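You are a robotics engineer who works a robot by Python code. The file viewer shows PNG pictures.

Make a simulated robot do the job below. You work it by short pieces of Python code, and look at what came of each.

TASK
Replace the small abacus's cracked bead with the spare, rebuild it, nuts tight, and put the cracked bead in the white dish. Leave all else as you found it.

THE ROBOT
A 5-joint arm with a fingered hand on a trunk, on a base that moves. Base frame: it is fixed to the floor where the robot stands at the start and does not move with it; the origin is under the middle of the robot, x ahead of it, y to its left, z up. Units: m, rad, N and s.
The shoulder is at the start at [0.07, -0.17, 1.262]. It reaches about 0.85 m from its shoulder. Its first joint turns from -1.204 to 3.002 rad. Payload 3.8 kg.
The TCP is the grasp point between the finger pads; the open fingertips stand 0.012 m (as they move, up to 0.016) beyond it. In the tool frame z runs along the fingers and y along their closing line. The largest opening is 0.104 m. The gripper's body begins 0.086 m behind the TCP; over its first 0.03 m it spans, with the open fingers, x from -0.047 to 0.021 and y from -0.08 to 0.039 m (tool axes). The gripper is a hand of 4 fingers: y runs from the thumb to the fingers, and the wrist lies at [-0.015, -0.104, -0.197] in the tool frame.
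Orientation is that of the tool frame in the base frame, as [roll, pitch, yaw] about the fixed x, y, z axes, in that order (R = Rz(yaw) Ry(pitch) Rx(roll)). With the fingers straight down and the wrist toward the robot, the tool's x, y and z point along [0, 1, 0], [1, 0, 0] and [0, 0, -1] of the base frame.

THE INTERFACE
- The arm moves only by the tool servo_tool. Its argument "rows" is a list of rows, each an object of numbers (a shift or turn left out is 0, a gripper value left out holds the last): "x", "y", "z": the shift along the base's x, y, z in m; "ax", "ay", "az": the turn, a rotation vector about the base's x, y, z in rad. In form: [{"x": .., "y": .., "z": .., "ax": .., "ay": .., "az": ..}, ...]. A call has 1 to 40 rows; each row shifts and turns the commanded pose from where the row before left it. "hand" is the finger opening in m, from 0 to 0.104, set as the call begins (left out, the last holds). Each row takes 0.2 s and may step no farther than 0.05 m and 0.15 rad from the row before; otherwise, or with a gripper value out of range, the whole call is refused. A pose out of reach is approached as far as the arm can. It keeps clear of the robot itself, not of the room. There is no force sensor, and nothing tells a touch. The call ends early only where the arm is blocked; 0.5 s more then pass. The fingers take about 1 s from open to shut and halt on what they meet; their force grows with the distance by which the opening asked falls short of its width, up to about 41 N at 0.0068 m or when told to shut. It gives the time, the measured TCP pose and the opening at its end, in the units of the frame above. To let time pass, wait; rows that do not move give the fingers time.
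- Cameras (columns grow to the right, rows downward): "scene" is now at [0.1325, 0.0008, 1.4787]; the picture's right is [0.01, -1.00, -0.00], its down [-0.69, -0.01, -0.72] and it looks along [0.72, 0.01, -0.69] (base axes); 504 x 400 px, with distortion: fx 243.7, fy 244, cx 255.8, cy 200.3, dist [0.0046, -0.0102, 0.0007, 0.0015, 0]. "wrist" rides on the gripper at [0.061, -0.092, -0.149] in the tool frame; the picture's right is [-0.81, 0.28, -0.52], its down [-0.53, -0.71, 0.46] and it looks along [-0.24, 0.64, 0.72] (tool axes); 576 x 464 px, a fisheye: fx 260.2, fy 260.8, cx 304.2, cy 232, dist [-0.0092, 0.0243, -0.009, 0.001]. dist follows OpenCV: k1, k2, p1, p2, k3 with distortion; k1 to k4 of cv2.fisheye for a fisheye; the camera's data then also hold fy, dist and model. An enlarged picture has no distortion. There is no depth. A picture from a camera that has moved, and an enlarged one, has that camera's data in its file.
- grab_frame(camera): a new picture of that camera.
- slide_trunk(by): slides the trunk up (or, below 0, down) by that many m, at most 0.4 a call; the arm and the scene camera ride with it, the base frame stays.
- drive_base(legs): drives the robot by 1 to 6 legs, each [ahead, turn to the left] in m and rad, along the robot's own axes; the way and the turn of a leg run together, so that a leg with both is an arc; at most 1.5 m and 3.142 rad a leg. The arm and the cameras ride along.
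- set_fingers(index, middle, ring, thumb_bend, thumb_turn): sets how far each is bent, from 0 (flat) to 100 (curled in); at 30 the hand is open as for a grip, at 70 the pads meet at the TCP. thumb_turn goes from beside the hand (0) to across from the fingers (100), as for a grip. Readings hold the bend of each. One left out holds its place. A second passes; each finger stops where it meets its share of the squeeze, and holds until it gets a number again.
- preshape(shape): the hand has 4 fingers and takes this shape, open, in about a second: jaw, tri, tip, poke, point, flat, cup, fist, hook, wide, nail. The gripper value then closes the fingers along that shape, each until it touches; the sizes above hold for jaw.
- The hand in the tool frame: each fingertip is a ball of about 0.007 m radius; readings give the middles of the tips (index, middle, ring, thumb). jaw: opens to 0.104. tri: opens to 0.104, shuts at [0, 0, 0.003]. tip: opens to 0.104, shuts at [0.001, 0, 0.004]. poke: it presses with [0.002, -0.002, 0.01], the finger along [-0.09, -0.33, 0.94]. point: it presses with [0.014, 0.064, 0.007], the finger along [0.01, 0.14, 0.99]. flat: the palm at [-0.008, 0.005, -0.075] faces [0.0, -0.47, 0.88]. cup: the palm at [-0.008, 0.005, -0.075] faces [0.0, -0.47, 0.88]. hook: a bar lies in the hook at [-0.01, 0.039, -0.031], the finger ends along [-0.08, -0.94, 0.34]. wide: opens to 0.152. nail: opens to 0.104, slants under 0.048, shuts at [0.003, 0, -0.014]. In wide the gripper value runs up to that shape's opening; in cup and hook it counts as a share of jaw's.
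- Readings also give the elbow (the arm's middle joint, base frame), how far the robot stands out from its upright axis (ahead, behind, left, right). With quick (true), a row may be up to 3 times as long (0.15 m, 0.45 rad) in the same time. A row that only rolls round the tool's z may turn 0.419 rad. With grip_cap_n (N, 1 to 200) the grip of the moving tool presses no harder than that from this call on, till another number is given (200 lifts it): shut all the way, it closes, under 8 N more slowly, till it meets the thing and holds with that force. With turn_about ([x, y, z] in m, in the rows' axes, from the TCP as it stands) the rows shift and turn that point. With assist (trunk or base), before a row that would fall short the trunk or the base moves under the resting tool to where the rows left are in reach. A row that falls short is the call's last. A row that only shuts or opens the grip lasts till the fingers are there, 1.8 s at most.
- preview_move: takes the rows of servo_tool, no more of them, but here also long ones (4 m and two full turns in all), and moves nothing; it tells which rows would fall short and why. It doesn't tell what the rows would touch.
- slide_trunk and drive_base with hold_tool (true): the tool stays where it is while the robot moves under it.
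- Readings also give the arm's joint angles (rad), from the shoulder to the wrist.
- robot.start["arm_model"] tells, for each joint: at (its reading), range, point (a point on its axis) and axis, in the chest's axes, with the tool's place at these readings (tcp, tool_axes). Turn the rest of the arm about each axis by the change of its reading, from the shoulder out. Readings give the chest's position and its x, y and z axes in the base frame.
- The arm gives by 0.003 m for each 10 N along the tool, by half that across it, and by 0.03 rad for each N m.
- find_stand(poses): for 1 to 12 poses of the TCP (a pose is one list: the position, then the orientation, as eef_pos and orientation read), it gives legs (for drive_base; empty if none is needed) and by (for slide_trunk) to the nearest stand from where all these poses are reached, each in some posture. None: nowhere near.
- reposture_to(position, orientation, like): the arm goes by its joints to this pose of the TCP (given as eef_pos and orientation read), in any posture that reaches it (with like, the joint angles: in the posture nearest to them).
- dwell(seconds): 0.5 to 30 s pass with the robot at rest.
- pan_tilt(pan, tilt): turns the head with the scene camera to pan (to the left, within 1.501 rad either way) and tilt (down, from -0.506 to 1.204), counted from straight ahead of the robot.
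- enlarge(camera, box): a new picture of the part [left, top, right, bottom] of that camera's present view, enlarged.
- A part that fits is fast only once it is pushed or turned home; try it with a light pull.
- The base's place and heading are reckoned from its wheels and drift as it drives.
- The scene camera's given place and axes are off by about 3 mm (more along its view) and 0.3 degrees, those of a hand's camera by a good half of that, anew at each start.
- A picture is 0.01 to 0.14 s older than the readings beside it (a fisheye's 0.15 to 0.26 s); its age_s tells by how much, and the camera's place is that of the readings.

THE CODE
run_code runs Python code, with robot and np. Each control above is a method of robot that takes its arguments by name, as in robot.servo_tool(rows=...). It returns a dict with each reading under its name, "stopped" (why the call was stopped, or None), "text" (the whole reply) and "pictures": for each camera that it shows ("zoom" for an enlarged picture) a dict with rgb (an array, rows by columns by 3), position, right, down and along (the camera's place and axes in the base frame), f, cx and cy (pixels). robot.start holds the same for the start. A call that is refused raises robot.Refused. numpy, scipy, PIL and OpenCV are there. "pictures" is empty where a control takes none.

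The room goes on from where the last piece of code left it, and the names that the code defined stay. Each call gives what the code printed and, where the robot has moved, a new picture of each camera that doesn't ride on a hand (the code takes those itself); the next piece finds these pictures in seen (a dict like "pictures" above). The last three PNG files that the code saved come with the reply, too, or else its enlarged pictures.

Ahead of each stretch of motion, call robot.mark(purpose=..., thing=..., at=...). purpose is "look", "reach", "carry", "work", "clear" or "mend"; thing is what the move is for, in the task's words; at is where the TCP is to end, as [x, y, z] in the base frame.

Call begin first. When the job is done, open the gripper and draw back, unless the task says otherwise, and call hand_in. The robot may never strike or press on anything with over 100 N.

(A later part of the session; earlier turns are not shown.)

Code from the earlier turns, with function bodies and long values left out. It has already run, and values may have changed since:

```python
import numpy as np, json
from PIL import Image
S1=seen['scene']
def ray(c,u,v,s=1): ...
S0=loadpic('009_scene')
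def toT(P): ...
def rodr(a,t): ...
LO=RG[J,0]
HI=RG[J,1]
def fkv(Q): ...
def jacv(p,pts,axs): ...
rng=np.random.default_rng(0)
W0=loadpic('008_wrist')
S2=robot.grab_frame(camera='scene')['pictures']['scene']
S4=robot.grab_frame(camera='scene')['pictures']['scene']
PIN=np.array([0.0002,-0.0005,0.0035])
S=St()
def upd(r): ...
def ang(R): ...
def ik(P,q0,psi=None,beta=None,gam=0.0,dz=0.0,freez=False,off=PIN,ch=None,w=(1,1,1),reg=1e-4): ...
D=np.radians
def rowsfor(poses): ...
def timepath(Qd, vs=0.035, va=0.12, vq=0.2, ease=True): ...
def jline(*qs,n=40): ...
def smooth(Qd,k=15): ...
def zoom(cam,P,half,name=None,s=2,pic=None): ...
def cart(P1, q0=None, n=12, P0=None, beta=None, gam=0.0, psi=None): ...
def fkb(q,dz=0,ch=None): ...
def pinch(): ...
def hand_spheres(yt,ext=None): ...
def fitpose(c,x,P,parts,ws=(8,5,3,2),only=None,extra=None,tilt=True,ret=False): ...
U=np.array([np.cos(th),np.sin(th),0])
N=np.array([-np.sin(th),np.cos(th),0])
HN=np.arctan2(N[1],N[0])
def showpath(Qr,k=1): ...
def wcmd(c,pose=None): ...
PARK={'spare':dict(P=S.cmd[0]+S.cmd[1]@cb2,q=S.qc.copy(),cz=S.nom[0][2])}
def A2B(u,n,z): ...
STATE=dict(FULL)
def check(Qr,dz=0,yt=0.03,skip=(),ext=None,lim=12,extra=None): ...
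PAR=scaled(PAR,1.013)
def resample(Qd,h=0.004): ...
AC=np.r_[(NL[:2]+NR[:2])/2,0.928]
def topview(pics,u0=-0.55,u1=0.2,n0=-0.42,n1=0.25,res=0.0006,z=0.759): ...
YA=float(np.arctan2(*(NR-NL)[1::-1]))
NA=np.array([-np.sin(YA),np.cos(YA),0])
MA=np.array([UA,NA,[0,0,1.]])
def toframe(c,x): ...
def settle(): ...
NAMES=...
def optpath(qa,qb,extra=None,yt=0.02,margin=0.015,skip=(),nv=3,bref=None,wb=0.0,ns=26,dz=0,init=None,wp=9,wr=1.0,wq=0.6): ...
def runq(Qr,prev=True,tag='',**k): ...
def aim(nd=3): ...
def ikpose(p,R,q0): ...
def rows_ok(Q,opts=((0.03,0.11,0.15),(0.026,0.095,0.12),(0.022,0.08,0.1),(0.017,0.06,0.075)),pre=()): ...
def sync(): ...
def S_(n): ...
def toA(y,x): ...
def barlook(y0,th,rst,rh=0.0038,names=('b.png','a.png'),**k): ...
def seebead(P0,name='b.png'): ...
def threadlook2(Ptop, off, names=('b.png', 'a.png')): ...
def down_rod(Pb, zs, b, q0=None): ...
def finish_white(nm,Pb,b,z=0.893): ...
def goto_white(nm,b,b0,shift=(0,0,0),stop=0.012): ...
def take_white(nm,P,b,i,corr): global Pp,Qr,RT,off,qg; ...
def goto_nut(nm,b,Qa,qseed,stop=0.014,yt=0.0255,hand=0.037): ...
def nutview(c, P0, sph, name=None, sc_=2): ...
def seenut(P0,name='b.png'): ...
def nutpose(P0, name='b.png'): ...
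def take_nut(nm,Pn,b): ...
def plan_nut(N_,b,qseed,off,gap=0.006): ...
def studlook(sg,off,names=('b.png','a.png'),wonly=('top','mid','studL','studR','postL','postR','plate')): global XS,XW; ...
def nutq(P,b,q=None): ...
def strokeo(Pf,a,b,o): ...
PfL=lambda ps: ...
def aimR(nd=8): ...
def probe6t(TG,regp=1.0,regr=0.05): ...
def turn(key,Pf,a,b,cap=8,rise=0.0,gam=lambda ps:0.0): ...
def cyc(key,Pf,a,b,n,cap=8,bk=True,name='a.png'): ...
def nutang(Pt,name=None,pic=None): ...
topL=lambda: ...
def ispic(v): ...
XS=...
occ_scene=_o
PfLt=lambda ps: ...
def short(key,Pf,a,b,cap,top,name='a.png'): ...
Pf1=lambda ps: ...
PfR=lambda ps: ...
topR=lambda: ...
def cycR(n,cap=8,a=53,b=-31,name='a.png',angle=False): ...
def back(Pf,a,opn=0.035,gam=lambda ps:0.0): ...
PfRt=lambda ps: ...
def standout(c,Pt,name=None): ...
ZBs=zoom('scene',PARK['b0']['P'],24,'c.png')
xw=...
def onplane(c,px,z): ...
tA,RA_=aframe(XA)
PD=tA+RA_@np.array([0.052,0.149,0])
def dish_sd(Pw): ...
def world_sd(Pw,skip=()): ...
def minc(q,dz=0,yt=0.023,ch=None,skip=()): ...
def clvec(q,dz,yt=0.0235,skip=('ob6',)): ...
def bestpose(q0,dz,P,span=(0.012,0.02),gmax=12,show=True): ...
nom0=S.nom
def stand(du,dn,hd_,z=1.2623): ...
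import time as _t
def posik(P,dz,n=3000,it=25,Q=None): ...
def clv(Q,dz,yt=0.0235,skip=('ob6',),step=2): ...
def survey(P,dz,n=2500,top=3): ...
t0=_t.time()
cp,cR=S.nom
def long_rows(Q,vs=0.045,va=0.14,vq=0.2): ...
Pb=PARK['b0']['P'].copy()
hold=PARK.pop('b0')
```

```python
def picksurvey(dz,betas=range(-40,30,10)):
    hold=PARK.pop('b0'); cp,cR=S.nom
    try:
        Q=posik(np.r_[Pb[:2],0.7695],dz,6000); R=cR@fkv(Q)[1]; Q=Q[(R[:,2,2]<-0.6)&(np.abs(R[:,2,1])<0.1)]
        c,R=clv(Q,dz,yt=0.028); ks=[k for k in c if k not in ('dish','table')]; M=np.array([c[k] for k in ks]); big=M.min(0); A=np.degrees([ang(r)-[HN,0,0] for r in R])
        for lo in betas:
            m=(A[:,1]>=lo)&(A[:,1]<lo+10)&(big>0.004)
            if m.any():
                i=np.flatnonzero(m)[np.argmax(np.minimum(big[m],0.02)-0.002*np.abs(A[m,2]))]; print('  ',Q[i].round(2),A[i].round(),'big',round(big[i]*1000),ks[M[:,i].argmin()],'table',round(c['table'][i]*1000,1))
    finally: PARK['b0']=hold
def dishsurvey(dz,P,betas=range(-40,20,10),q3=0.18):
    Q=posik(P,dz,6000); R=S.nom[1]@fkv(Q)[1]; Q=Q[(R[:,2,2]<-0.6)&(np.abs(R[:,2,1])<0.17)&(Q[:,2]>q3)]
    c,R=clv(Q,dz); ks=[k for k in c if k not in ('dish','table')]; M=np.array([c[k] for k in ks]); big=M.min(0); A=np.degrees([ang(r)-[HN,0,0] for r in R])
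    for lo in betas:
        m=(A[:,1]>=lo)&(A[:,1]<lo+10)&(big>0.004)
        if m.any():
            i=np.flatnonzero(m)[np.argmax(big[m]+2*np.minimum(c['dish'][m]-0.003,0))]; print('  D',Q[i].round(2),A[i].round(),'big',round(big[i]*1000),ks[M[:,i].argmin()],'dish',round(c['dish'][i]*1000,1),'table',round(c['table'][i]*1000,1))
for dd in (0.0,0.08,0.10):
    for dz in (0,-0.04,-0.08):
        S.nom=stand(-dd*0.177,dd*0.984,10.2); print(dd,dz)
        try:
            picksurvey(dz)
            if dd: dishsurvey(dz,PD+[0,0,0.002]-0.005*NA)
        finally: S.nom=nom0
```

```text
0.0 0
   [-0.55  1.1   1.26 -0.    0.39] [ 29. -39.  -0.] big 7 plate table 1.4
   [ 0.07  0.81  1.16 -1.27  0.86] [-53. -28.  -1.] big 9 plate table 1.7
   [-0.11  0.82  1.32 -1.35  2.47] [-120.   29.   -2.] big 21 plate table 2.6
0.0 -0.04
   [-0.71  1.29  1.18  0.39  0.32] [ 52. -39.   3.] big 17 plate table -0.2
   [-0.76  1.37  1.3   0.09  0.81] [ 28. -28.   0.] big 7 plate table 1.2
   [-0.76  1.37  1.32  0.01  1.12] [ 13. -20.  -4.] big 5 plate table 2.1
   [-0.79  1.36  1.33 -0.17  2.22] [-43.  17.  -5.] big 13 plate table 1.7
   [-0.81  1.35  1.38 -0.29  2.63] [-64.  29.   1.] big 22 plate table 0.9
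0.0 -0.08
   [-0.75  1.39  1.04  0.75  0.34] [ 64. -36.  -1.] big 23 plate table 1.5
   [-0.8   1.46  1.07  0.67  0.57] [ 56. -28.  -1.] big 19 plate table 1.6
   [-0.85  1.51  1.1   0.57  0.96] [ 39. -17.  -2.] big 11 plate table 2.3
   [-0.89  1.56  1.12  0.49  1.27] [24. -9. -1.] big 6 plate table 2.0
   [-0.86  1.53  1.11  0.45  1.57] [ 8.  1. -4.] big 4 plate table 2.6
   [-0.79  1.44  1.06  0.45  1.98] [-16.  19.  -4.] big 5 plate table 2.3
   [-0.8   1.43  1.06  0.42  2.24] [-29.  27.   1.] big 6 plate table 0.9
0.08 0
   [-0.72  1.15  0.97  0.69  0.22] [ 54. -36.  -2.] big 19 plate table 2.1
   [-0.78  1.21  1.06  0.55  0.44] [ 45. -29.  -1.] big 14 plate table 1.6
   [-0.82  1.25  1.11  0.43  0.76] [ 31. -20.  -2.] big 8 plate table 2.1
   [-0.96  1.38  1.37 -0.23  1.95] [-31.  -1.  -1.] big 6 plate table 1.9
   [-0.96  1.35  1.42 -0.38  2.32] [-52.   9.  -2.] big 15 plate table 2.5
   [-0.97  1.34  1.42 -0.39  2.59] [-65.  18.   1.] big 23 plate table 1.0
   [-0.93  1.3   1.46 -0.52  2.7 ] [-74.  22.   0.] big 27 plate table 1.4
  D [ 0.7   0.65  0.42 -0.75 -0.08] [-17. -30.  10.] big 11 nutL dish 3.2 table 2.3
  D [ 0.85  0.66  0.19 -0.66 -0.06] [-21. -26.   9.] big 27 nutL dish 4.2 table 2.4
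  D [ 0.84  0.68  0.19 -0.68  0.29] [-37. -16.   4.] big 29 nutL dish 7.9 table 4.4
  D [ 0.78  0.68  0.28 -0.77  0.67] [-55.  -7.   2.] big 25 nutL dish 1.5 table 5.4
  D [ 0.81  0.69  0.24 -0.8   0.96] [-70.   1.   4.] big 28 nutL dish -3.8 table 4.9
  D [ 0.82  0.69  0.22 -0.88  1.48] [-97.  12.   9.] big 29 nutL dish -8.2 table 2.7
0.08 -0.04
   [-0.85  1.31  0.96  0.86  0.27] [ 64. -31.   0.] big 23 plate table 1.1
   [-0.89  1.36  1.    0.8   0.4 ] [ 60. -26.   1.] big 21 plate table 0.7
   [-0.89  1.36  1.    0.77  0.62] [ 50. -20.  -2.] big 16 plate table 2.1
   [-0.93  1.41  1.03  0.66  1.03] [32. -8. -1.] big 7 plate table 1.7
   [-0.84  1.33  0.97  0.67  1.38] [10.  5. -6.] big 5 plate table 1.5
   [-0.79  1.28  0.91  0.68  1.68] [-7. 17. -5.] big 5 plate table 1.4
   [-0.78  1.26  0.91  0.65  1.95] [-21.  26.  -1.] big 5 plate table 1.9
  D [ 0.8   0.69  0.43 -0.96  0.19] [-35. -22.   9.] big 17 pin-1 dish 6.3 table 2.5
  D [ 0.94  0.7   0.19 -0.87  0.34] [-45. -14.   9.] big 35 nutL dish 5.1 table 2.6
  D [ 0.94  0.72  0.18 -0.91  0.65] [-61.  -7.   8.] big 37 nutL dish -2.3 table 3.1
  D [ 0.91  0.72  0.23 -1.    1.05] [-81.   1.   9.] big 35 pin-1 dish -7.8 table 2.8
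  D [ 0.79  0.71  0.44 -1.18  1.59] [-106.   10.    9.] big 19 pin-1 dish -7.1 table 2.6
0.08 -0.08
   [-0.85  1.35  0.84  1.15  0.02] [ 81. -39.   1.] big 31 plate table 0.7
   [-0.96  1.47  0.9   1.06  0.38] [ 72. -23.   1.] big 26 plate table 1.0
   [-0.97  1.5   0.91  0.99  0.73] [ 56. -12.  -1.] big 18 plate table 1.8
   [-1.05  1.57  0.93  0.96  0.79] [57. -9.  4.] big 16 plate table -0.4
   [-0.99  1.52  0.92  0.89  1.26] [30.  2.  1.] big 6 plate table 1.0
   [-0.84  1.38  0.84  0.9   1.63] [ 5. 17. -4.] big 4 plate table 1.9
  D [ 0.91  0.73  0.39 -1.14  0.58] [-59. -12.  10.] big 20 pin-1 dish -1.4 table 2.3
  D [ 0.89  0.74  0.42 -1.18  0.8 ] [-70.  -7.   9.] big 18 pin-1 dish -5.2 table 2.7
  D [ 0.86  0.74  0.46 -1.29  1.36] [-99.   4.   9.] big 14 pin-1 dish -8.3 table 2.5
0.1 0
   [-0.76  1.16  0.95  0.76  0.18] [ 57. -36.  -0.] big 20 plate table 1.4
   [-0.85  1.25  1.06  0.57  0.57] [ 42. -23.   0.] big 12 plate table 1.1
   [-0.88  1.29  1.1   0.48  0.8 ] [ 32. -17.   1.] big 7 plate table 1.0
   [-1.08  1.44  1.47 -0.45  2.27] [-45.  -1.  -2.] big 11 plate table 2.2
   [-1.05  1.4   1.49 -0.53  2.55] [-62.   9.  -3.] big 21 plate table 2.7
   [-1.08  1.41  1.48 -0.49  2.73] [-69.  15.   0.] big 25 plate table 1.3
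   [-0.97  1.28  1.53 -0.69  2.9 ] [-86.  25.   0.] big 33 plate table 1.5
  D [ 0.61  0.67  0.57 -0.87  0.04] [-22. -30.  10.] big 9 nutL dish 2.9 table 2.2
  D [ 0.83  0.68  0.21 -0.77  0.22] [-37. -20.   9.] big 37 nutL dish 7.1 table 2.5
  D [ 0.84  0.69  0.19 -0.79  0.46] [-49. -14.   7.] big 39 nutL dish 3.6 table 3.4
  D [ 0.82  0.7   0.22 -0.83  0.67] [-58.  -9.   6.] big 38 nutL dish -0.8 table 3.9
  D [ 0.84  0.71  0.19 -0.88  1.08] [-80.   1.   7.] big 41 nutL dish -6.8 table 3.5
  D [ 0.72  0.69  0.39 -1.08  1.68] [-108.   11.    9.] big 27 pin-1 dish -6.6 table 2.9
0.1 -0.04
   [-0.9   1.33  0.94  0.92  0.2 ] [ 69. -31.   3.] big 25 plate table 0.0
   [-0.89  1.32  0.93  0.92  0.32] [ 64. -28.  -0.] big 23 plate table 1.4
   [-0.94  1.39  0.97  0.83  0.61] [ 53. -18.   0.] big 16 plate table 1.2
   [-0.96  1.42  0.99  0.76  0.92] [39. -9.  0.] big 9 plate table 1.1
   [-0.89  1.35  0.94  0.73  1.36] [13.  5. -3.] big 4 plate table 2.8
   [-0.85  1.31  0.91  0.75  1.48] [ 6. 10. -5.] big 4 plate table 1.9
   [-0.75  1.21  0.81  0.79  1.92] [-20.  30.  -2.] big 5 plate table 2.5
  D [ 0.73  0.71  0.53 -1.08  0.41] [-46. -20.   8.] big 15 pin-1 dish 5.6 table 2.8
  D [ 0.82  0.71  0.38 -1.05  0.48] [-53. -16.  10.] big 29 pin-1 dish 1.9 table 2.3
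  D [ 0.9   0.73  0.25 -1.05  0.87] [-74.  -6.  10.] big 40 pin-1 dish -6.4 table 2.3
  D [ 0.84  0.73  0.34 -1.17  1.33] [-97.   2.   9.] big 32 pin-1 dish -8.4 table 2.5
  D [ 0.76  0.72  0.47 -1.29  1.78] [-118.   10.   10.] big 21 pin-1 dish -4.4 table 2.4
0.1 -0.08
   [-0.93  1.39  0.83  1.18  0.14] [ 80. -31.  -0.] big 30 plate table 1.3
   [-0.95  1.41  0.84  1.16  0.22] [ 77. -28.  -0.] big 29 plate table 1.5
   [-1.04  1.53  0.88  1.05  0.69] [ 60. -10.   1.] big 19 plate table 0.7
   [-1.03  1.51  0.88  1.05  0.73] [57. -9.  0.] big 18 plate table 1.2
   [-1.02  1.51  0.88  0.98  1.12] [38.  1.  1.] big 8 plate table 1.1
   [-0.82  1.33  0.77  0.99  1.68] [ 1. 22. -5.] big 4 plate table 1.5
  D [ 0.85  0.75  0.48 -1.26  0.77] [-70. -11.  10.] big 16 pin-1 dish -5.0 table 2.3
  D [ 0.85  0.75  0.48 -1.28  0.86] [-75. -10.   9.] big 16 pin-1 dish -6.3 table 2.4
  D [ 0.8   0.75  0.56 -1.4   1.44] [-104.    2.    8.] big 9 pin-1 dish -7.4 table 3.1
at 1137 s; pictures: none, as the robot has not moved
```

```python
cp,cR=S.nom
for x,y,z in ((0.16,0,0.76),(0.10,0,0.76),(0.05,0,0.76),(0.0,0,0.76),(-0.08,0,0.76),(0.10,-0.08,0.76),(0.0,-0.08,0.76),(0.10,-0.05,0.68),(0.0,-0.04,0.68),(0.0,0.0,0.62)):
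    P=cp*[1,1,0]+cR@np.array([x,y,z]); Q=posik(P,0,1500)
    if not len(Q): print(x,y,z,'no ik'); continue
    q=Q[np.argmax(Q[:,1])]; qv=q+[0,0.5,0,0,0]
    rows=long_rows(np.r_[jline(S.qc,qv),jline(qv,q)],vs=0.12,va=0.3,vq=0.25); t=robot.preview_move(rows=rows[:40])['text']; print((x,y,z),q.round(2),len(rows),'wrist',fkv(q[None])[2][0,3].round(2),'|',t[:170].replace('\n',' / '))
```

```text
(0.16, 0, 0.76) [-0.4  -0.29  0.4   1.9   1.28] 9 wrist [-0.05  0.   -0.59] | would fall short: row 7, 8, 9 (row 7: the arm is stretched; short by 0.071 m and 0.175 rad; no clear posture reaches the last pose from here; with assist the robot looks 
(0.1, 0, 0.76) [-0.5  -0.29  0.38  1.91  1.52] 9 wrist [-0.12  0.01 -0.57] | would fall short: row 6, 7, 8, 9 (row 6: the arm is stretched; short by 0.073 m and 0.175 rad; no clear posture reaches the last pose from here; with assist the robot loo
(0.05, 0, 0.76) [-0.56 -0.3   0.31  1.91  1.8 ] 9 wrist [-0.17  0.01 -0.55] | would fall short: row 6, 7, 8, 9 (row 6: the arm is stretched; short by 0.087 m and 0.192 rad; no clear posture reaches the last pose from here; with assist the robot loo
(0.0, 0, 0.76) [-0.63 -0.3   0.23  1.92  1.93] 9 wrist [-0.23  0.01 -0.52] | would fall short: row 5, 6, 7, 8, 9 (row 5: the arm is stretched; short by 0.077 m and 0.157 rad; no clear posture reaches the last pose from here; with assist the robot 
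(-0.08, 0, 0.76) [-0.84 -0.28  0.35  1.95  0.88] 9 wrist [-0.3   0.   -0.47] | would fall short: row 1, 5, 6, 7, 8, 9 (row 1: the arm can't take that pose from this posture; short by 0.078 m and 0.07 rad; no clear posture reaches the last pose from 
(0.1, -0.08, 0.76) [-0.55 -0.12  0.55  1.95  1.14] 8 wrist [-0.11 -0.1  -0.58] | would fall short: row 8 (row 8: the arm would meet the robot's body; short by 0.071 m and 0.175 rad; no clear posture reaches the last pose from here; with assist the rob
(0.0, -0.08, 0.76) [-0.76 -0.12  0.56  1.95  0.96] 8 wrist [-0.22 -0.1  -0.54] | would fall short: row 1, 4, 5, 6, 8 (row 1: the arm can't take that pose from this posture; short by 0.078 m and 0.105 rad; no clear posture reaches the last pose from he
(0.1, -0.05, 0.68) [ 0.37 -0.14  0.12 -1.95  1.13] 14 wrist [ 0.32 -0.08 -0.56] | would fall short: row 1, 2, 7, 8, 9, 12 (row 1: the arm can't take that pose from this posture; short by 0.052 m and 0.175 rad; another posture of the arm reaches the las
(0.0, -0.04, 0.68) [ 0.18 -0.16  0.16 -1.95  1.15] 14 wrist [ 0.22 -0.07 -0.6 ] | would fall short: row 1, 2, 7, 9 (row 1: the arm can't take that pose from this posture; short by 0.053 m and 0.175 rad; another posture of the arm reaches the last pose;
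(0.0, 0.0, 0.62) [-0.07 -0.2   0.66 -1.8   0.97] 13 wrist [ 0.21 -0.06 -0.58] | would fall short: row 1, 2, 13 (row 1: the arm can't take that pose from this posture; short by 0.053 m and 0.175 rad; no clear posture reaches the last pose from here; w
at 1137 s; pictures: scene
```

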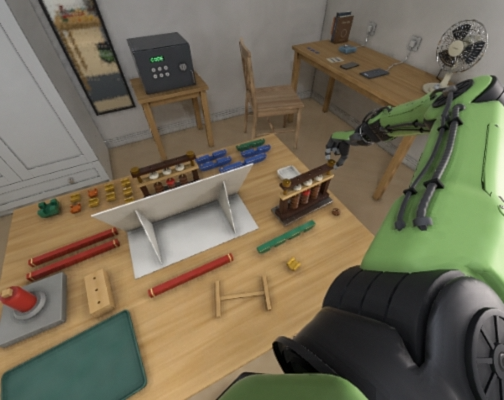

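```python
for x,y,z in ((0.08,-0.08,0.76),(0.0,-0.08,0.76),(0.08,-0.08,0.80),(0.02,-0.08,0.80),(0.08,-0.09,0.85),(0.04,-0.09,0.85),(0.1,-0.09,0.9)):
    P=cp*[1,1,0]+cR@np.array([x,y,z]); Q=posik(P,0,2500)
    if len(Q): Q=Q[fkv(Q)[2][:,3,0]>x+0.1]
    if not len(Q): print(x,y,z,'no ik'); continue
    q=Q[np.argmax(Q[:,1])]; qv=q+[0,0.5,0,0,0]
    rows=long_rows(np.r_[jline(S.qc,qv),jline(qv,q)],vs=0.06,va=0.15,vq=0.2); t=robot.preview_move(rows=rows[:40])['text']; print((x,y,z),q.round(2),len(rows),'wrist',fkv(q[None])[2][0,3].round(2),'|',t.split('\n')[0][:330])
```

```text
(0.08, -0.08, 0.76) [-0.62 -0.17  2.23 -1.95  0.09] 16 wrist [ 0.18 -0.14 -0.31] | would fall short: row 15, 16 (row 15: the arm would meet the robot's body; short by 0.023 m and 0.052 rad; no clear posture reaches the last pose from here; with assist the robot looks for a place from which the rows are in reach)
(0.0, -0.08, 0.76) [-0.85 -0.13  2.27 -1.95  1.06] 16 wrist [ 0.11 -0.15 -0.32] | would fall short: row 16 (row 16: the arm would meet the robot's body; short by 0.051 m and 0.122 rad; no clear posture reaches the last pose from here; with assist the robot looks for a place from which the rows are in reach)
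0.08 -0.08 0.8 no ik
(0.02, -0.08, 0.8) [-0.85 -0.18  2.44 -1.95  0.36] 16 wrist [ 0.12 -0.14 -0.27] | would fall short: row 15, 16 (row 15: the arm would meet the robot's body; short by 0.007 m and 0.017 rad; no clear posture reaches the last pose from here; with assist the robot looks for a place from which the rows are in reach)
0.08 -0.09 0.85 no ik
0.04 -0.09 0.85 no ik
0.1 -0.09 0.9 no ik
at 1137 s; pictures: scene
```

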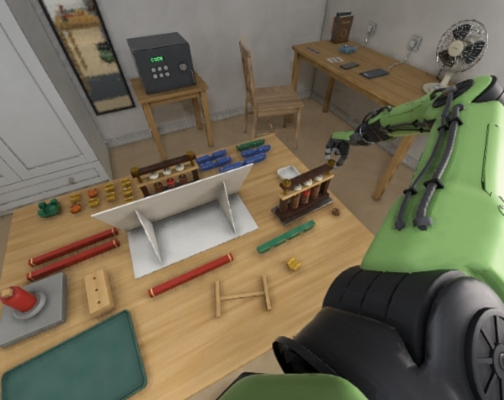

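```python
sync()
DD=0.10; fw=nom0[1][:,0]; ch1=(nom0[0]+DD*fw,nom0[1]); S.nom=nom0
# where is the bead now?
cB=toframe(wcmd(zoom('wrist',Pb,40)),xw); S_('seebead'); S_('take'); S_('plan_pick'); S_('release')
hold=PARK.pop('b0')
for bb in (-20,-24,-28,-32):
    q,_,e=ik(np.r_[Pb[:2],0.7692],np.array([-0.82,1.22,1.0,0.62,0.4]),beta=D(bb),ch=ch1); S.nom=ch1
    c=clvec(q,0,0.030); S.nom=nom0; print(bb,q.round(2),round(e,5),np.degrees(ang(fkb(q,0,ch1)[1])-[HN,0,0]).round(),{k:round(v*1000) for k,v in c.items() if v<0.03})
PARK['b0']=hold
```

```text
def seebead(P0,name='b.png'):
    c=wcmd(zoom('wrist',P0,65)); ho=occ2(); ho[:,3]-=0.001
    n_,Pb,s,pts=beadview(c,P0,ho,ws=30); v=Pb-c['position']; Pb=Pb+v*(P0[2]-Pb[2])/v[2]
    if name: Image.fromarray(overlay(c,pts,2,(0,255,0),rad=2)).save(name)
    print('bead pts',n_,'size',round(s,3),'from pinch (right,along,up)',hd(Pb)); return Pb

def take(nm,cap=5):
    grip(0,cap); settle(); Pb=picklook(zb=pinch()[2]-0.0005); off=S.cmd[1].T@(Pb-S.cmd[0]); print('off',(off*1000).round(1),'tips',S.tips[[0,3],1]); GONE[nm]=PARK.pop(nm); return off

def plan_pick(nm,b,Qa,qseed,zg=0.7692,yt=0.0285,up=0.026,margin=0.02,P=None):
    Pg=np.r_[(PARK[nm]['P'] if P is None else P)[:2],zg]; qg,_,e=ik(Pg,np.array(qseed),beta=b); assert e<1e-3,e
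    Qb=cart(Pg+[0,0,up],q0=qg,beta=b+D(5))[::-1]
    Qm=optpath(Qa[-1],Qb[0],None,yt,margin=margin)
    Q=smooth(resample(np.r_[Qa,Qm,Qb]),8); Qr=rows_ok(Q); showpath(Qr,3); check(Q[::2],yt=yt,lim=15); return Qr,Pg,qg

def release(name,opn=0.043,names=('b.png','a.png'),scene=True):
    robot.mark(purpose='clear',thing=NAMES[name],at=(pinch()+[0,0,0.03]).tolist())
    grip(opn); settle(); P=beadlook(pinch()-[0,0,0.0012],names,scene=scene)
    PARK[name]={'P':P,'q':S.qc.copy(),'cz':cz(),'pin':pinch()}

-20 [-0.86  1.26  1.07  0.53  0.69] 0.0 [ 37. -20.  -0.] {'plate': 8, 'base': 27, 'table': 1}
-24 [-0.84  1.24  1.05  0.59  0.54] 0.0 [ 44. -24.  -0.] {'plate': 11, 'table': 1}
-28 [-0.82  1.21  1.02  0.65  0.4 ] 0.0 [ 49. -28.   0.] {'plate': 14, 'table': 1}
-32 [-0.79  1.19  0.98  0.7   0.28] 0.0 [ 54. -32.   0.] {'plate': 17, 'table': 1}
at 1137 s; pictures: scene, 3961_zoom.png
```

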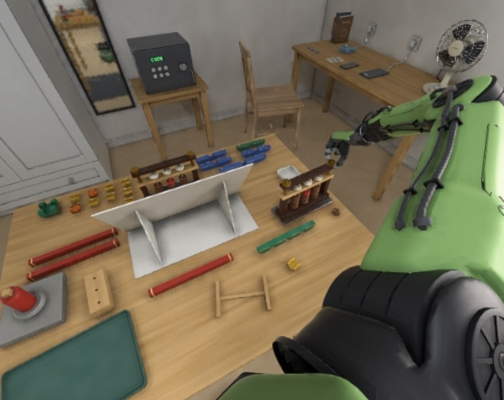

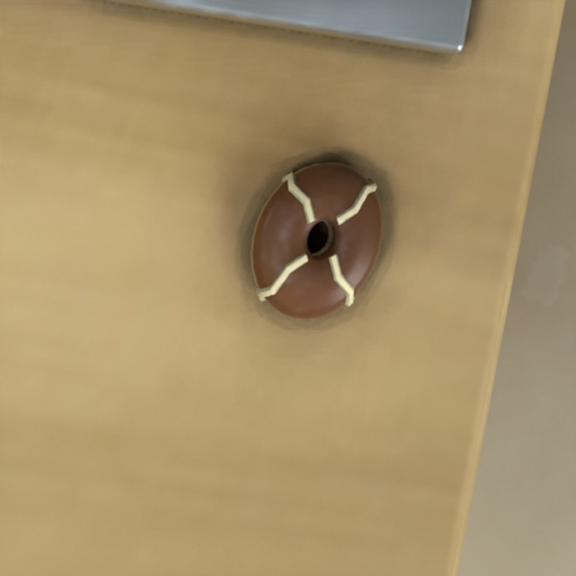

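```python
cBs=toframe(ZBs,XS[:4])
o1,v1=ray(cB,319.5,238); o2,v2=ray(cBs,538/2,417/2)
tt=np.linalg.lstsq(np.c_[v1,-v2],o2-o1,rcond=None)[0]; Ph=(o1+tt[0]*v1+o2+tt[1]*v2)/2; print((Ph*1000).round(1),np.linalg.norm(o1+tt[0]*v1-o2-tt[1]*v2))
Pb2=tA+RA_@Ph; print(Pb2,Pb,toT(Pb2)); PARK['b0']['P']=np.r_[Pb2[:2],0.7686]; Pb=PARK['b0']['P'].copy()
bP=D(-26)
Ppre=np.r_[Pb[:2],0.815]-0.025*fw
qpre,_,e=ik(Ppre,np.array([-0.83,1.23,1.04,0.62,0.47]),beta=bP+D(8),ch=ch1); print(qpre,e,np.degrees(ang(fkb(qpre)[1])-[HN,0,0]).round(),toT(fkb(qpre)[0]))
Qa=cart(pinch()+[0,0,0.028],beta=ang(S.cmd[1])[1]-D(2))
Qm=optpath(Qa[-1],qpre,None,0.027,margin=0.025)
Q=smooth(resample(np.r_[Qa,Qm]),6); Qr=rows_ok(Q,opts=((0.026,0.11,0.15),(0.02,0.08,0.1))); showpath(Qr,2); check(Q[::2],yt=0.0255,lim=30)
for t in np.linspace(0,1.2,7):
    S.nom=(nom0[0]+t*DD*fw,nom0[1]); c=clvec(qpre,0,0.03); S.nom=nom0; print(round(t,1),{k:round(v*1000) for k,v in c.items() if v<0.05})
```

```text
[  87.6  -87.8 -153.2] 0.0019246408992094504
[ 0.7139 -0.1617  0.7748] [ 0.7163 -0.1612  0.7686] [ 0.0907 -0.0858  0.7748]
[-0.9864  1.3808  0.9087  0.9806  0.4895] 6.024612475563629e-10 [ 61. -18.  -0.] [ 0.1121 -0.2093  0.8184]
rows 15
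[0.097 0.005 0.943] [-9.  9.  0.] [-0.93  1.81  0.97  0.52  2.17]
[ 0.104 -0.004  0.968] [ 3.  7. -1.] [-0.89  1.8   0.87  0.72  1.97]
[ 0.119 -0.038  0.97 ] [14.  5. -5.] [-0.82  1.7   0.79  0.9   1.7 ]
[ 0.123 -0.076  0.943] [26.  1. -7.] [-0.82  1.62  0.77  1.    1.44]
[ 0.122 -0.112  0.908] [36. -3. -6.] [-0.86  1.55  0.79  1.03  1.19]
[ 0.119 -0.146  0.873] [45. -9. -5.] [-0.9   1.49  0.83  1.03  0.94]
[ 0.116 -0.182  0.838] [ 54. -14.  -2.] [-0.95  1.43  0.87  1.01  0.68]
[ 0.113 -0.209  0.815] [ 61. -18.  -0.] [-0.99  1.38  0.91  0.98  0.49]
[ 0.113 -0.209  0.815] [ 61. -18.  -0.] [-0.99  1.38  0.91  0.98  0.49]
clearance {'top': (5.3, 0), 'studR': (19.1, 0), 'nutR': (2.4, 2), 'pin1': (11.3, 3)} of 120
0.0 {'table': 47}
0.2 {'table': 47}
0.4 {'table': 47}
0.6 {'table': 47, 'p_b0': 45}
0.8 {'table': 47, 'p_b0': 36}
1.0 {'table': 47, 'p_b0': 32}
1.2 {'plate': 48, 'postR': 47, 'mid': 45, 'white2': 49, 'table': 47, 'p_b0': 33}
at 1137 s; pictures: scene
```

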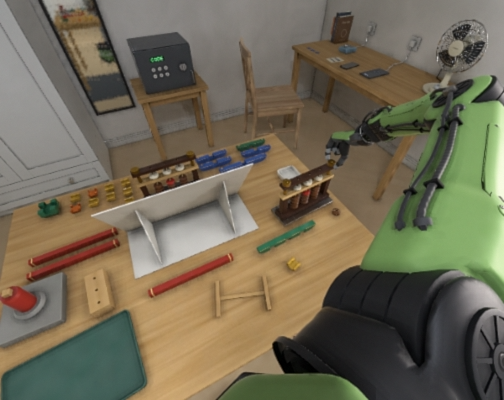

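```python
robot.mark(purpose='reach',thing=NAMES['b0'],at=[float(Pb[0]),float(Pb[1]),0.7725])
runq(Qr,tag='before bead',hand=0.045); settle()
W=robot.grab_frame(camera='wrist')['pictures']['wrist']; Image.fromarray(W['rgb']).resize((1152,928),Image.LANCZOS).save('b.png')
ZF1=zoom('scene',A2B(0,0,-0.07),52,'a.png'); print(sync())
```

```text
before bead t 1140.7 stopped None err mm [ 0.4 -0.8  1.6] deg [ 0.08 -0.27  0.  ] q [-0.984  1.374  0.908  0.979  0.48 ] open 0.0434 chest [-0.0002 -0.0016  1.2653]
[-0.2 -0.3 -0.1]
at 1141 s; pictures: scene, b.png, a.png
```

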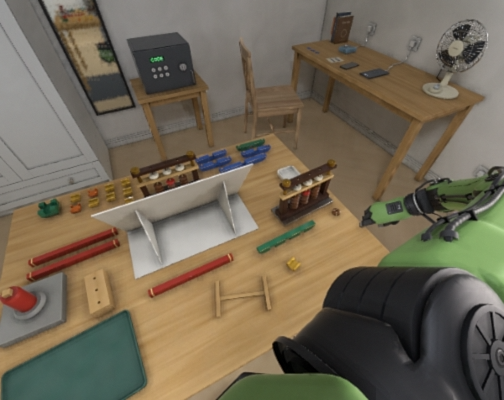

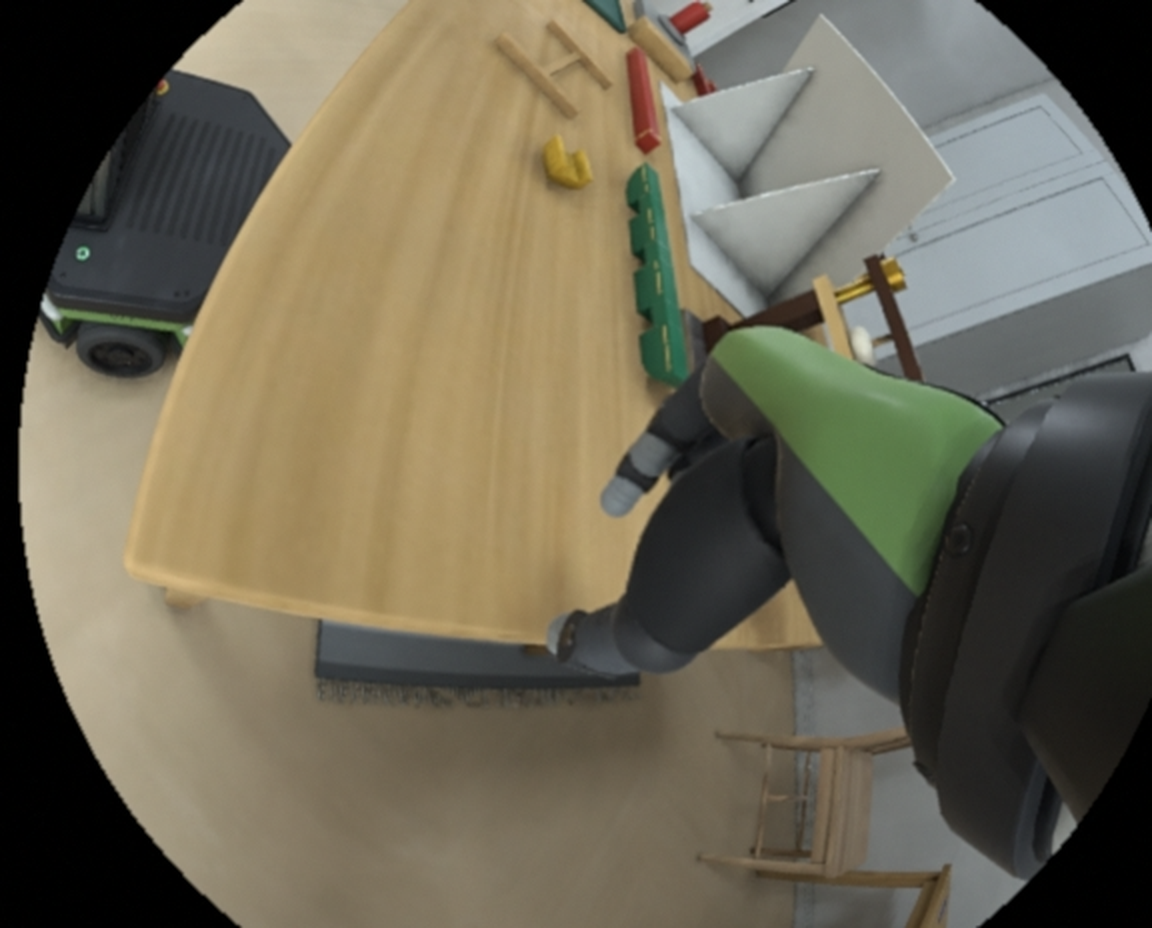

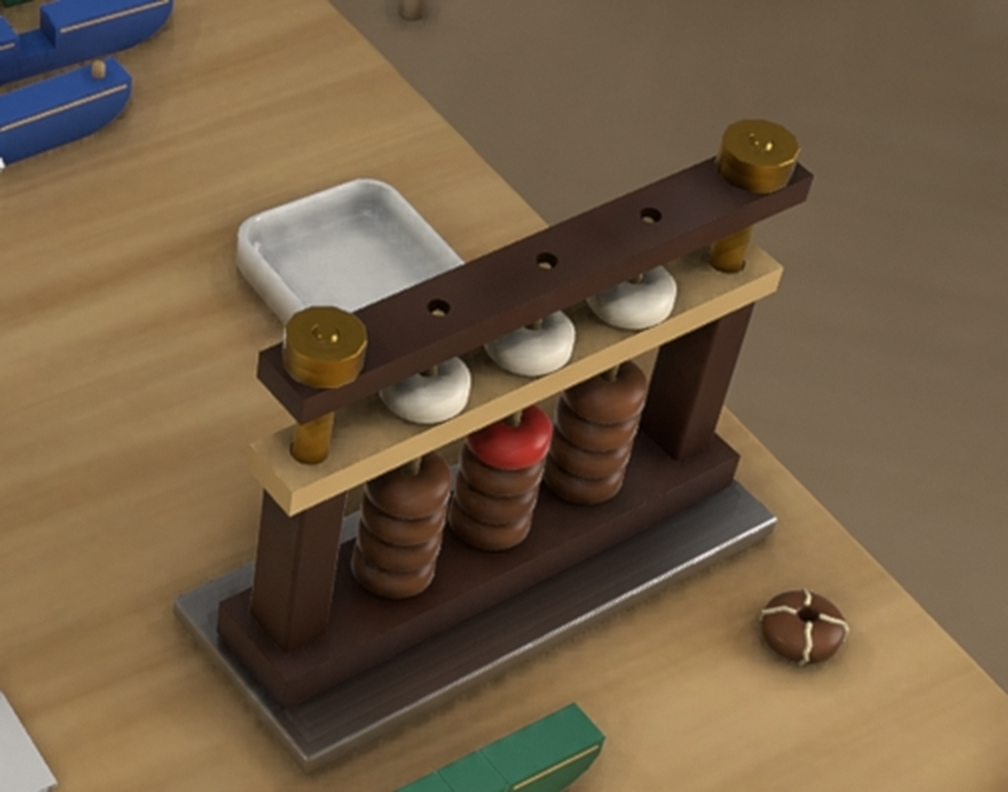

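```python
def onzz(c,u,v,z,s=2): o_,d_=ray(c,u,v,s); return o_+d_*((z-o_[2])/d_[2])
for nm,(u,v),z in (('mat corner',(317,680),0.005),('mat side',(321,622),0.005),('mat far',(638,686),0.005),('deck fl',(250,92),0.25),('deck fl2',(292,147),0.25),('deck right',(190,318),0.25),('wheel',(122,376),0.0),('deck rear right',(50,300),0.25),('leg',(180,605),0.6)):
    P=onzz(W,u,v,z); print(nm,toT(P).round(3),(nom0[1].T@(P-nom0[0]*[1,1,0])).round(3))
ZM=robot.enlarge(camera='wrist',box=[10,10,230,230])['pictures']['zoom']; Image.fromarray(ZM['rgb']).resize((1000,1000),Image.LANCZOS).save('a.png')
ZM2=robot.enlarge(camera='wrist',box=[140,250,340,420])['pictures']['zoom']; Image.fromarray(ZM2['rgb']).resize((1000,850),Image.LANCZOS).save('b.png')
im,f_=topview([W0,S0,S4,S1,S2],u0=-1.3,u1=0.7,n0=-1.0,n1=0.8,res=0.002,z=0.0); Image.fromarray(im).save('c.png')
```

```text
mat corner [ 0.21  -0.064  0.005] [ 0.343 -0.768  0.005]
mat side [ 0.107 -0.057  0.005] [ 0.368 -0.668  0.005]
mat far [0.267 0.816 0.005] [ 1.199 -0.981  0.005]
deck fl [-0.742 -0.483  0.25 ] [0.1   0.243 0.25 ]
deck fl2 [-0.649 -0.351  0.25 ] [0.213 0.128 0.25 ]
deck right [-0.253 -0.389  0.25 ] [ 0.105 -0.255  0.25 ]
wheel [-0.247 -0.494 -0.   ] [ 0.001 -0.242 -0.   ]
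deck rear right [-0.214 -0.596  0.25 ] [-0.105 -0.257  0.25 ]
leg [ 0.128 -0.335  0.6  ] [ 0.091 -0.64   0.6  ]
at 1141 s; pictures: a.png, b.png, c.png
```

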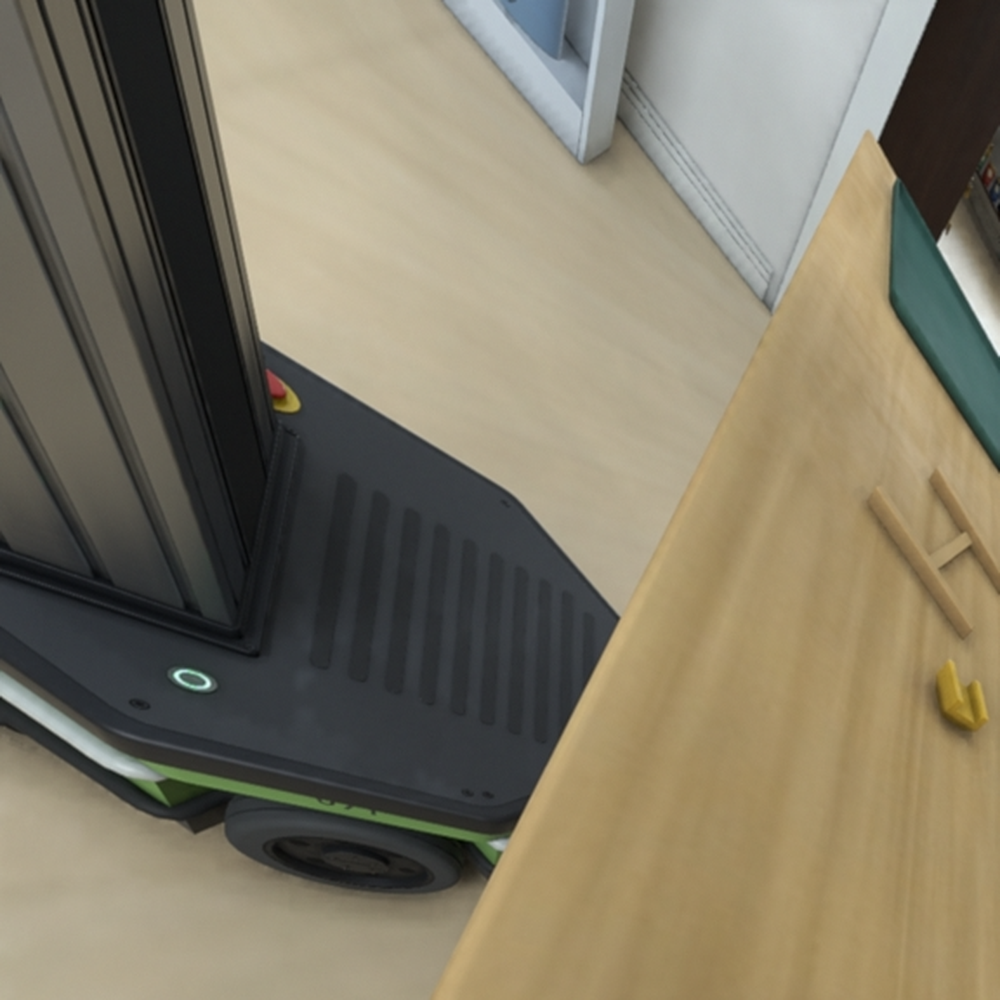

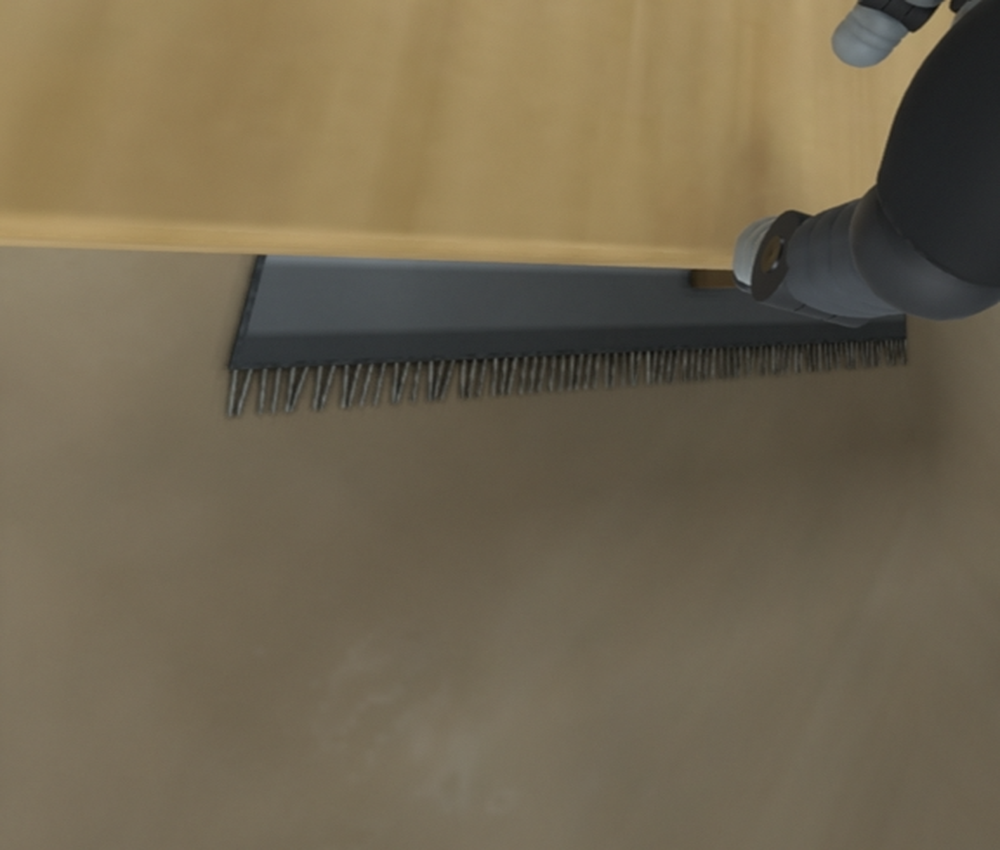

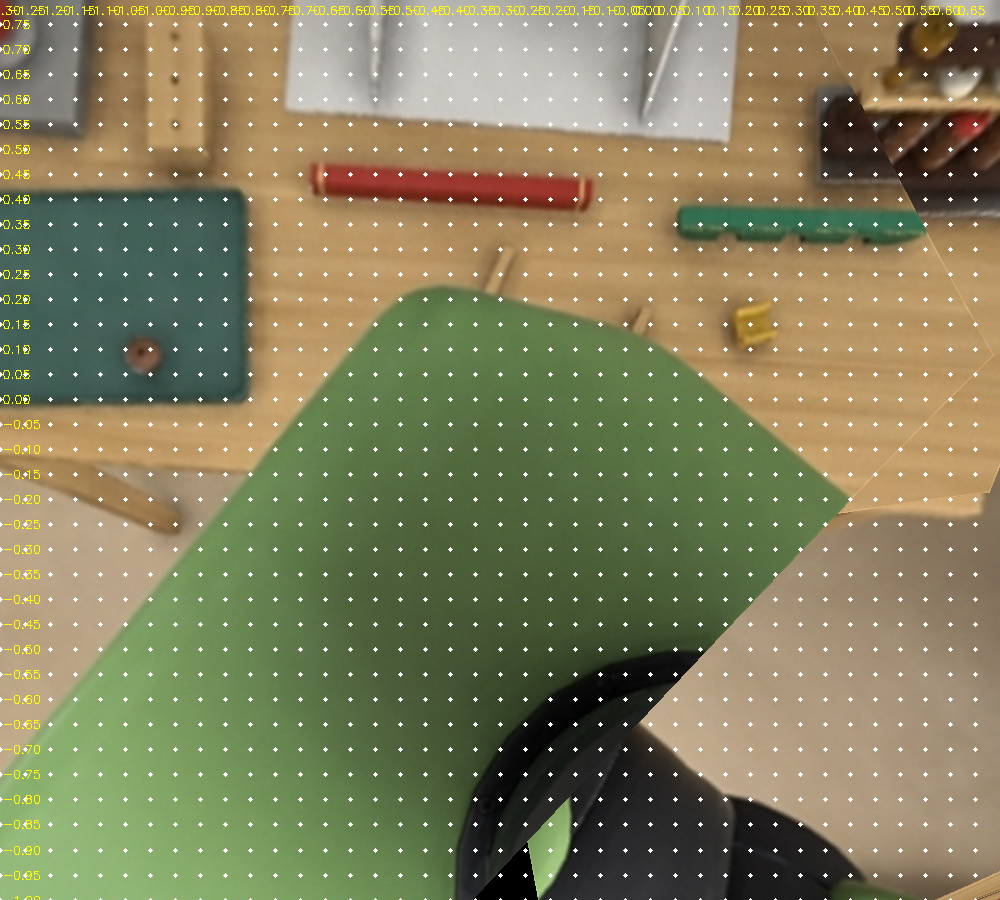

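```python
cp0,cR0=S.cp.copy(),S.cR.copy(); cmd0=(S.cmd[0].copy(),S.cmd[1].copy()); print(S.r['robot x, y, heading'])
r=upd(robot.drive_base(legs=[[DD,0.0]])); print(r['text']); settle()
print('moved',S.cp-cp0,np.degrees(np.arctan2(S.cR[1,0],S.cR[0,0])-np.arctan2(cR0[1,0],cR0[0,0])))
pa=aim(3)[0]; print('aim',pa,'old+shift',cmd0[0]+DD*fw,'meas',S.p); pa_,Ra_,e=aimR(); print(np.degrees(ang(Ra_)),np.degrees(ang(cmd0[1])),np.degrees(ang(S.R)))
```

```text
[-0.0001, 0.0026, 0.866]
time: 1142.7
eef_pos: [0.697, -0.1824, 0.8181]
orientation: [-3.14, 0.319, -2.97]
opening: 0.0434
shape: tip
bend: [52.0, 93.0, 95.0, 54.0, 100.0]
fingertips: [[0.0001, 0.0304, 0.004], [-0.0083, -0.0035, -0.0474], [-0.0247, -0.0067, -0.0562], [-0.0008, -0.0295, 0.0033]]
joint angles: [-0.984, 1.375, 0.0, 0.908, 0.0, 0.977, 0.482]
elbow: [0.4664, -0.2256, 1.2027]
trunk travel left (down, up): [-0.717, 0.223]
robot x, y, heading: [0.063, 0.0772, 0.861]
stands out: [0.272, 0.272, 0.309, 0.749]
chest position: [0.0651, 0.0755, 1.2646]
chest axes: [[0.651, 0.7591, -0.0009], [-0.7591, 0.651, 0.0004], [0.0009, 0.0004, 1.0]]
head pan, tilt: [-0.721, 0.85]
moved [ 0.0672  0.0771 -0.0001] 0.00808164716887298
aim [ 0.6965 -0.182   0.8185] old+shift [ 0.6965 -0.1806  0.8183] meas [ 0.6968 -0.1824  0.8183]
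[ 98.958  -17.7465   0.0529] [ 99.8398 -18.      -0.    ] [ 99.8028 -18.3347   0.0866]
at 1143 s; pictures: scene
```

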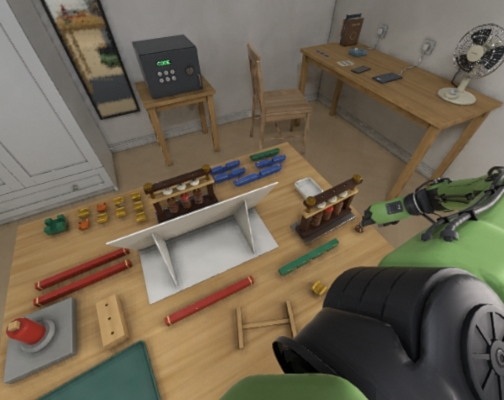

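```python
S.nom=(nom0[0]+DD*fw+[0,0,0.0005],nom0[1]); S.cmd=(pa,cmd0[1]); S.qc,res=ikpose(*S.cmd,S.q); print(S.qc,res.round(4))
TG2=[[-0.83,1.23,1.04,0.62,0.47],[-0.986,1.38,0.91,0.98,0.49],[0.83,0.68,0.25,-0.77,0.22],[0.0,0.95,0.8,0.2,0.4],[-0.5,1.3,0.8,0.9,0.5],[0.5,0.8,0.8,-0.8,0.3],[-0.9,1.8,1.0,0.5,1.5],[0.3,1.2,1.3,-0.5,1.2]]
d=probe6t(TG2,regp=0.3,regr=0.15)
Zs=zoom('scene',A2B(0,0,-0.07),60); xs2,n2,m2=fitpose(Zs,XS[:4],PAR,STATE,(14,10,6,3,2),only=('top','mid','studL','studR','postL','postR','base','plate'),extra=occ_scene(),ret=True,tilt=False); print('abacus by scene',(MA@(xs2[:3]-AC)*1000).round(1),np.degrees(xs2[3]-YA).round(2),n2,m2,'before',(MA@(XS[:3]-AC)*1000).round(1),np.degrees(XS[3]-YA).round(2))
Pb3=seebead(np.r_[Pb[:2],0.7686]); print(Pb3,(Pb3-Pb)*1000)
```

```text
[-0.9867  1.3788  0.9053  0.9827  0.4874] [-0.0019  0.0007  0.0019 -0.0013 -0.0019 -0.0013]
skip [0.5, 0.8, 0.8, -0.8, 0.3] [ 0.0095 -0.0089]
skip [0.3, 1.2, 1.3, -0.5, 1.2] [ 0.0095 -0.0095]
mid [-0.  -0.9  0.6 -1.4 -0.  -0.4] width [6.9 6.9 6.9 9.6 6.9 6.6]
[[ 0.67 -0.07 -0.74 -0.07  0.13 -0.08]
 [ 0.69 -0.24 -0.69 -0.14  0.12 -0.06]
 [ 0.89  0.15 -0.44  0.15 -0.07  0.03]
 [ 0.96 -0.   -0.27  0.07  0.23 -0.16]
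 [ 0.86 -0.13 -0.5  -0.12  0.13 -0.06]
 [ 0.85  0.05 -0.53 -0.04  0.12 -0.06]]
offset mm [-0.15  0.64 -0.47] deg (tool) [-0.   -0.17  0.11] resid [-0.3  0.5 -0.2  0.4 -0.5  0.1]
abacus by scene [ 1.5 -5.3  0.4] -0.41 457 0.2581844729773896 before [ 2.3 -4.3 -1.1] -0.56
bead pts 55 size -0.023 from pinch (right,along,up) [ 19.5  15.9 -46.6]
[ 0.714  -0.1633  0.7686] [ 0.0506 -1.5645  0.    ]
at 1143 s; pictures: scene, b.png
```

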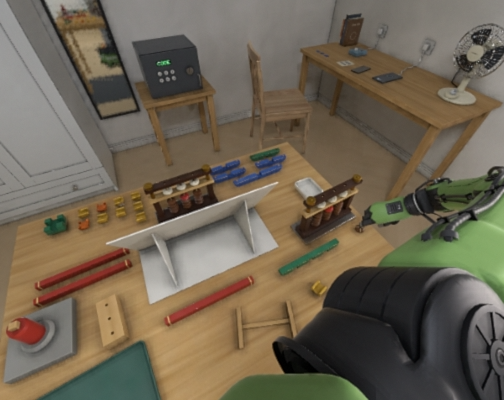

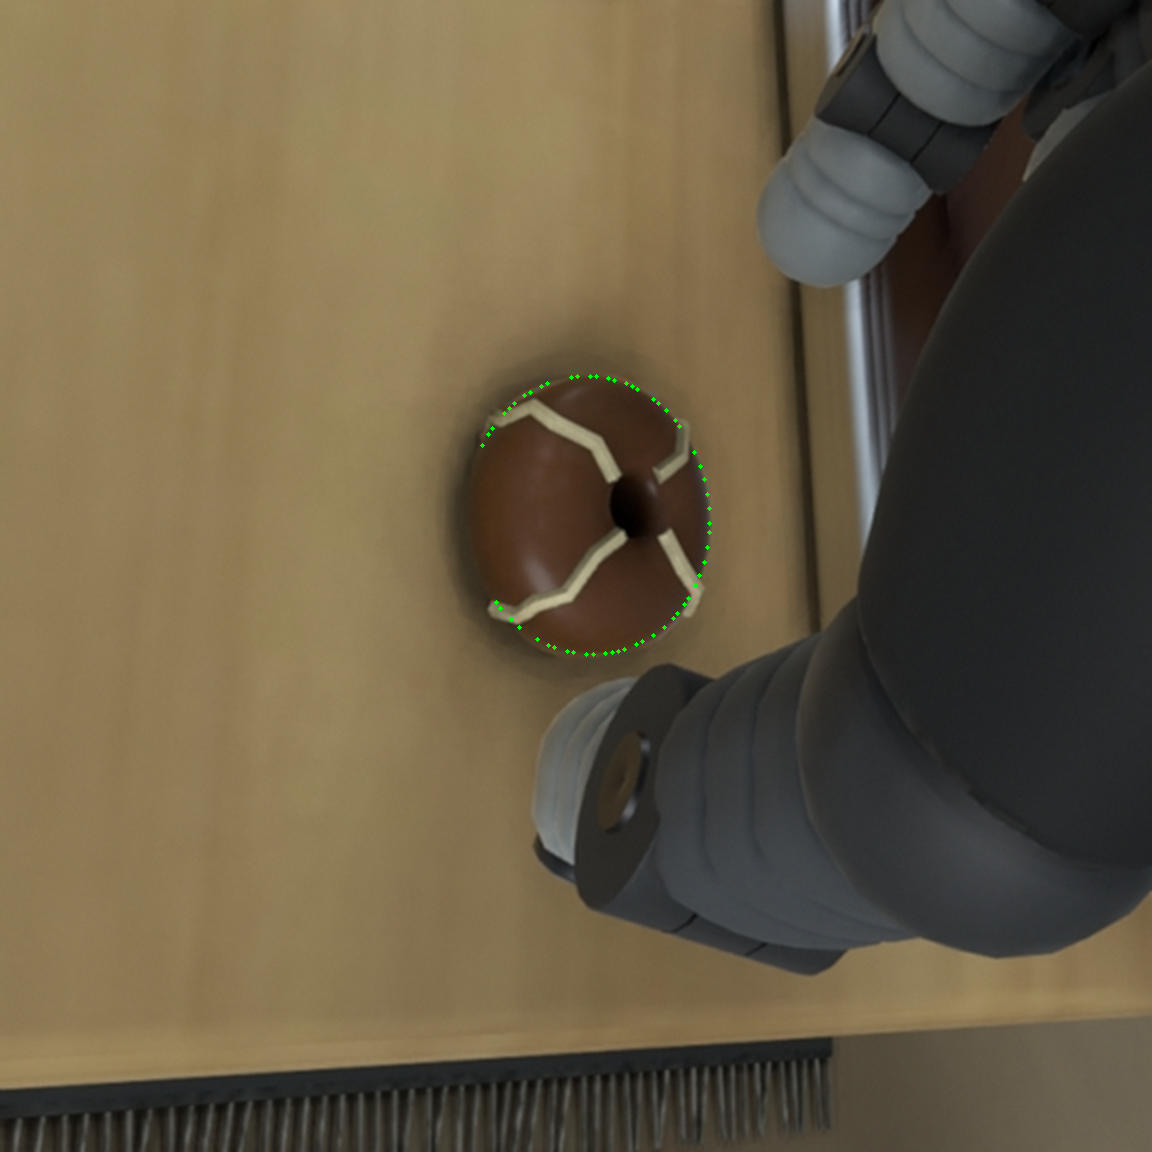

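```python
XS=np.r_[xs2,0,0]
Pg=np.r_[(Pb3[:2]*2+Pb[:2])/3,0.7692]; PARK['b0']['P']=np.r_[Pg[:2],0.7686]
Qa=cart(Pg+[0,0,0.022],beta=bP+D(4)); Qb=cart(Pg+[0,0,0.004],q0=Qa[-1],beta=bP)
Q=smooth(resample(np.r_[Qa,Qb]),10); Qr=rows_ok(Q,opts=((0.012,0.08,0.1),(0.01,0.06,0.08))); showpath(Qr,2); check(Q[::2],yt=0.030,lim=20)
runq(Qr,tag='round bead'); settle()
Pb4=seebead(np.r_[Pg[:2],0.7686]); print(Pb4,(Pb4-Pg)*1000)
Z=zoom('scene',Pg,20,'a.png')
```

```text
rows 6
[ 0.095 -0.107  0.811] [ 59. -19.   0.] [-0.97  1.37  0.92  0.95  0.49]
[ 0.093 -0.092  0.797] [ 54. -21.   0.] [-0.92  1.33  0.98  0.81  0.52]
[ 0.092 -0.086  0.778] [ 49. -25.  -0.] [-0.86  1.26  1.01  0.68  0.47]
[ 0.092 -0.086  0.773] [ 49. -26.   0.] [-0.84  1.24  1.02  0.66  0.45]
clearance {'plate': (17.6, 36), 'table': (4.7, 36), 'p_b0': (6.8, 34)} of 37
round bead t 1144.7 stopped None err mm [-0.5  1.5 -0.1] deg [-0.24 -0.23  0.08] q [-0.841  1.234  1.023  0.653  0.442] open 0.0434 chest [0.067  0.0755 1.265 ]
bead pts 61 size -0.022 from pinch (right,along,up) [-0.6 -0.8 -4.6]
[ 0.7133 -0.1635  0.7686] [-0.6091 -0.7631 -0.6   ]
at 1145 s; pictures: scene, b.png, a.png
```

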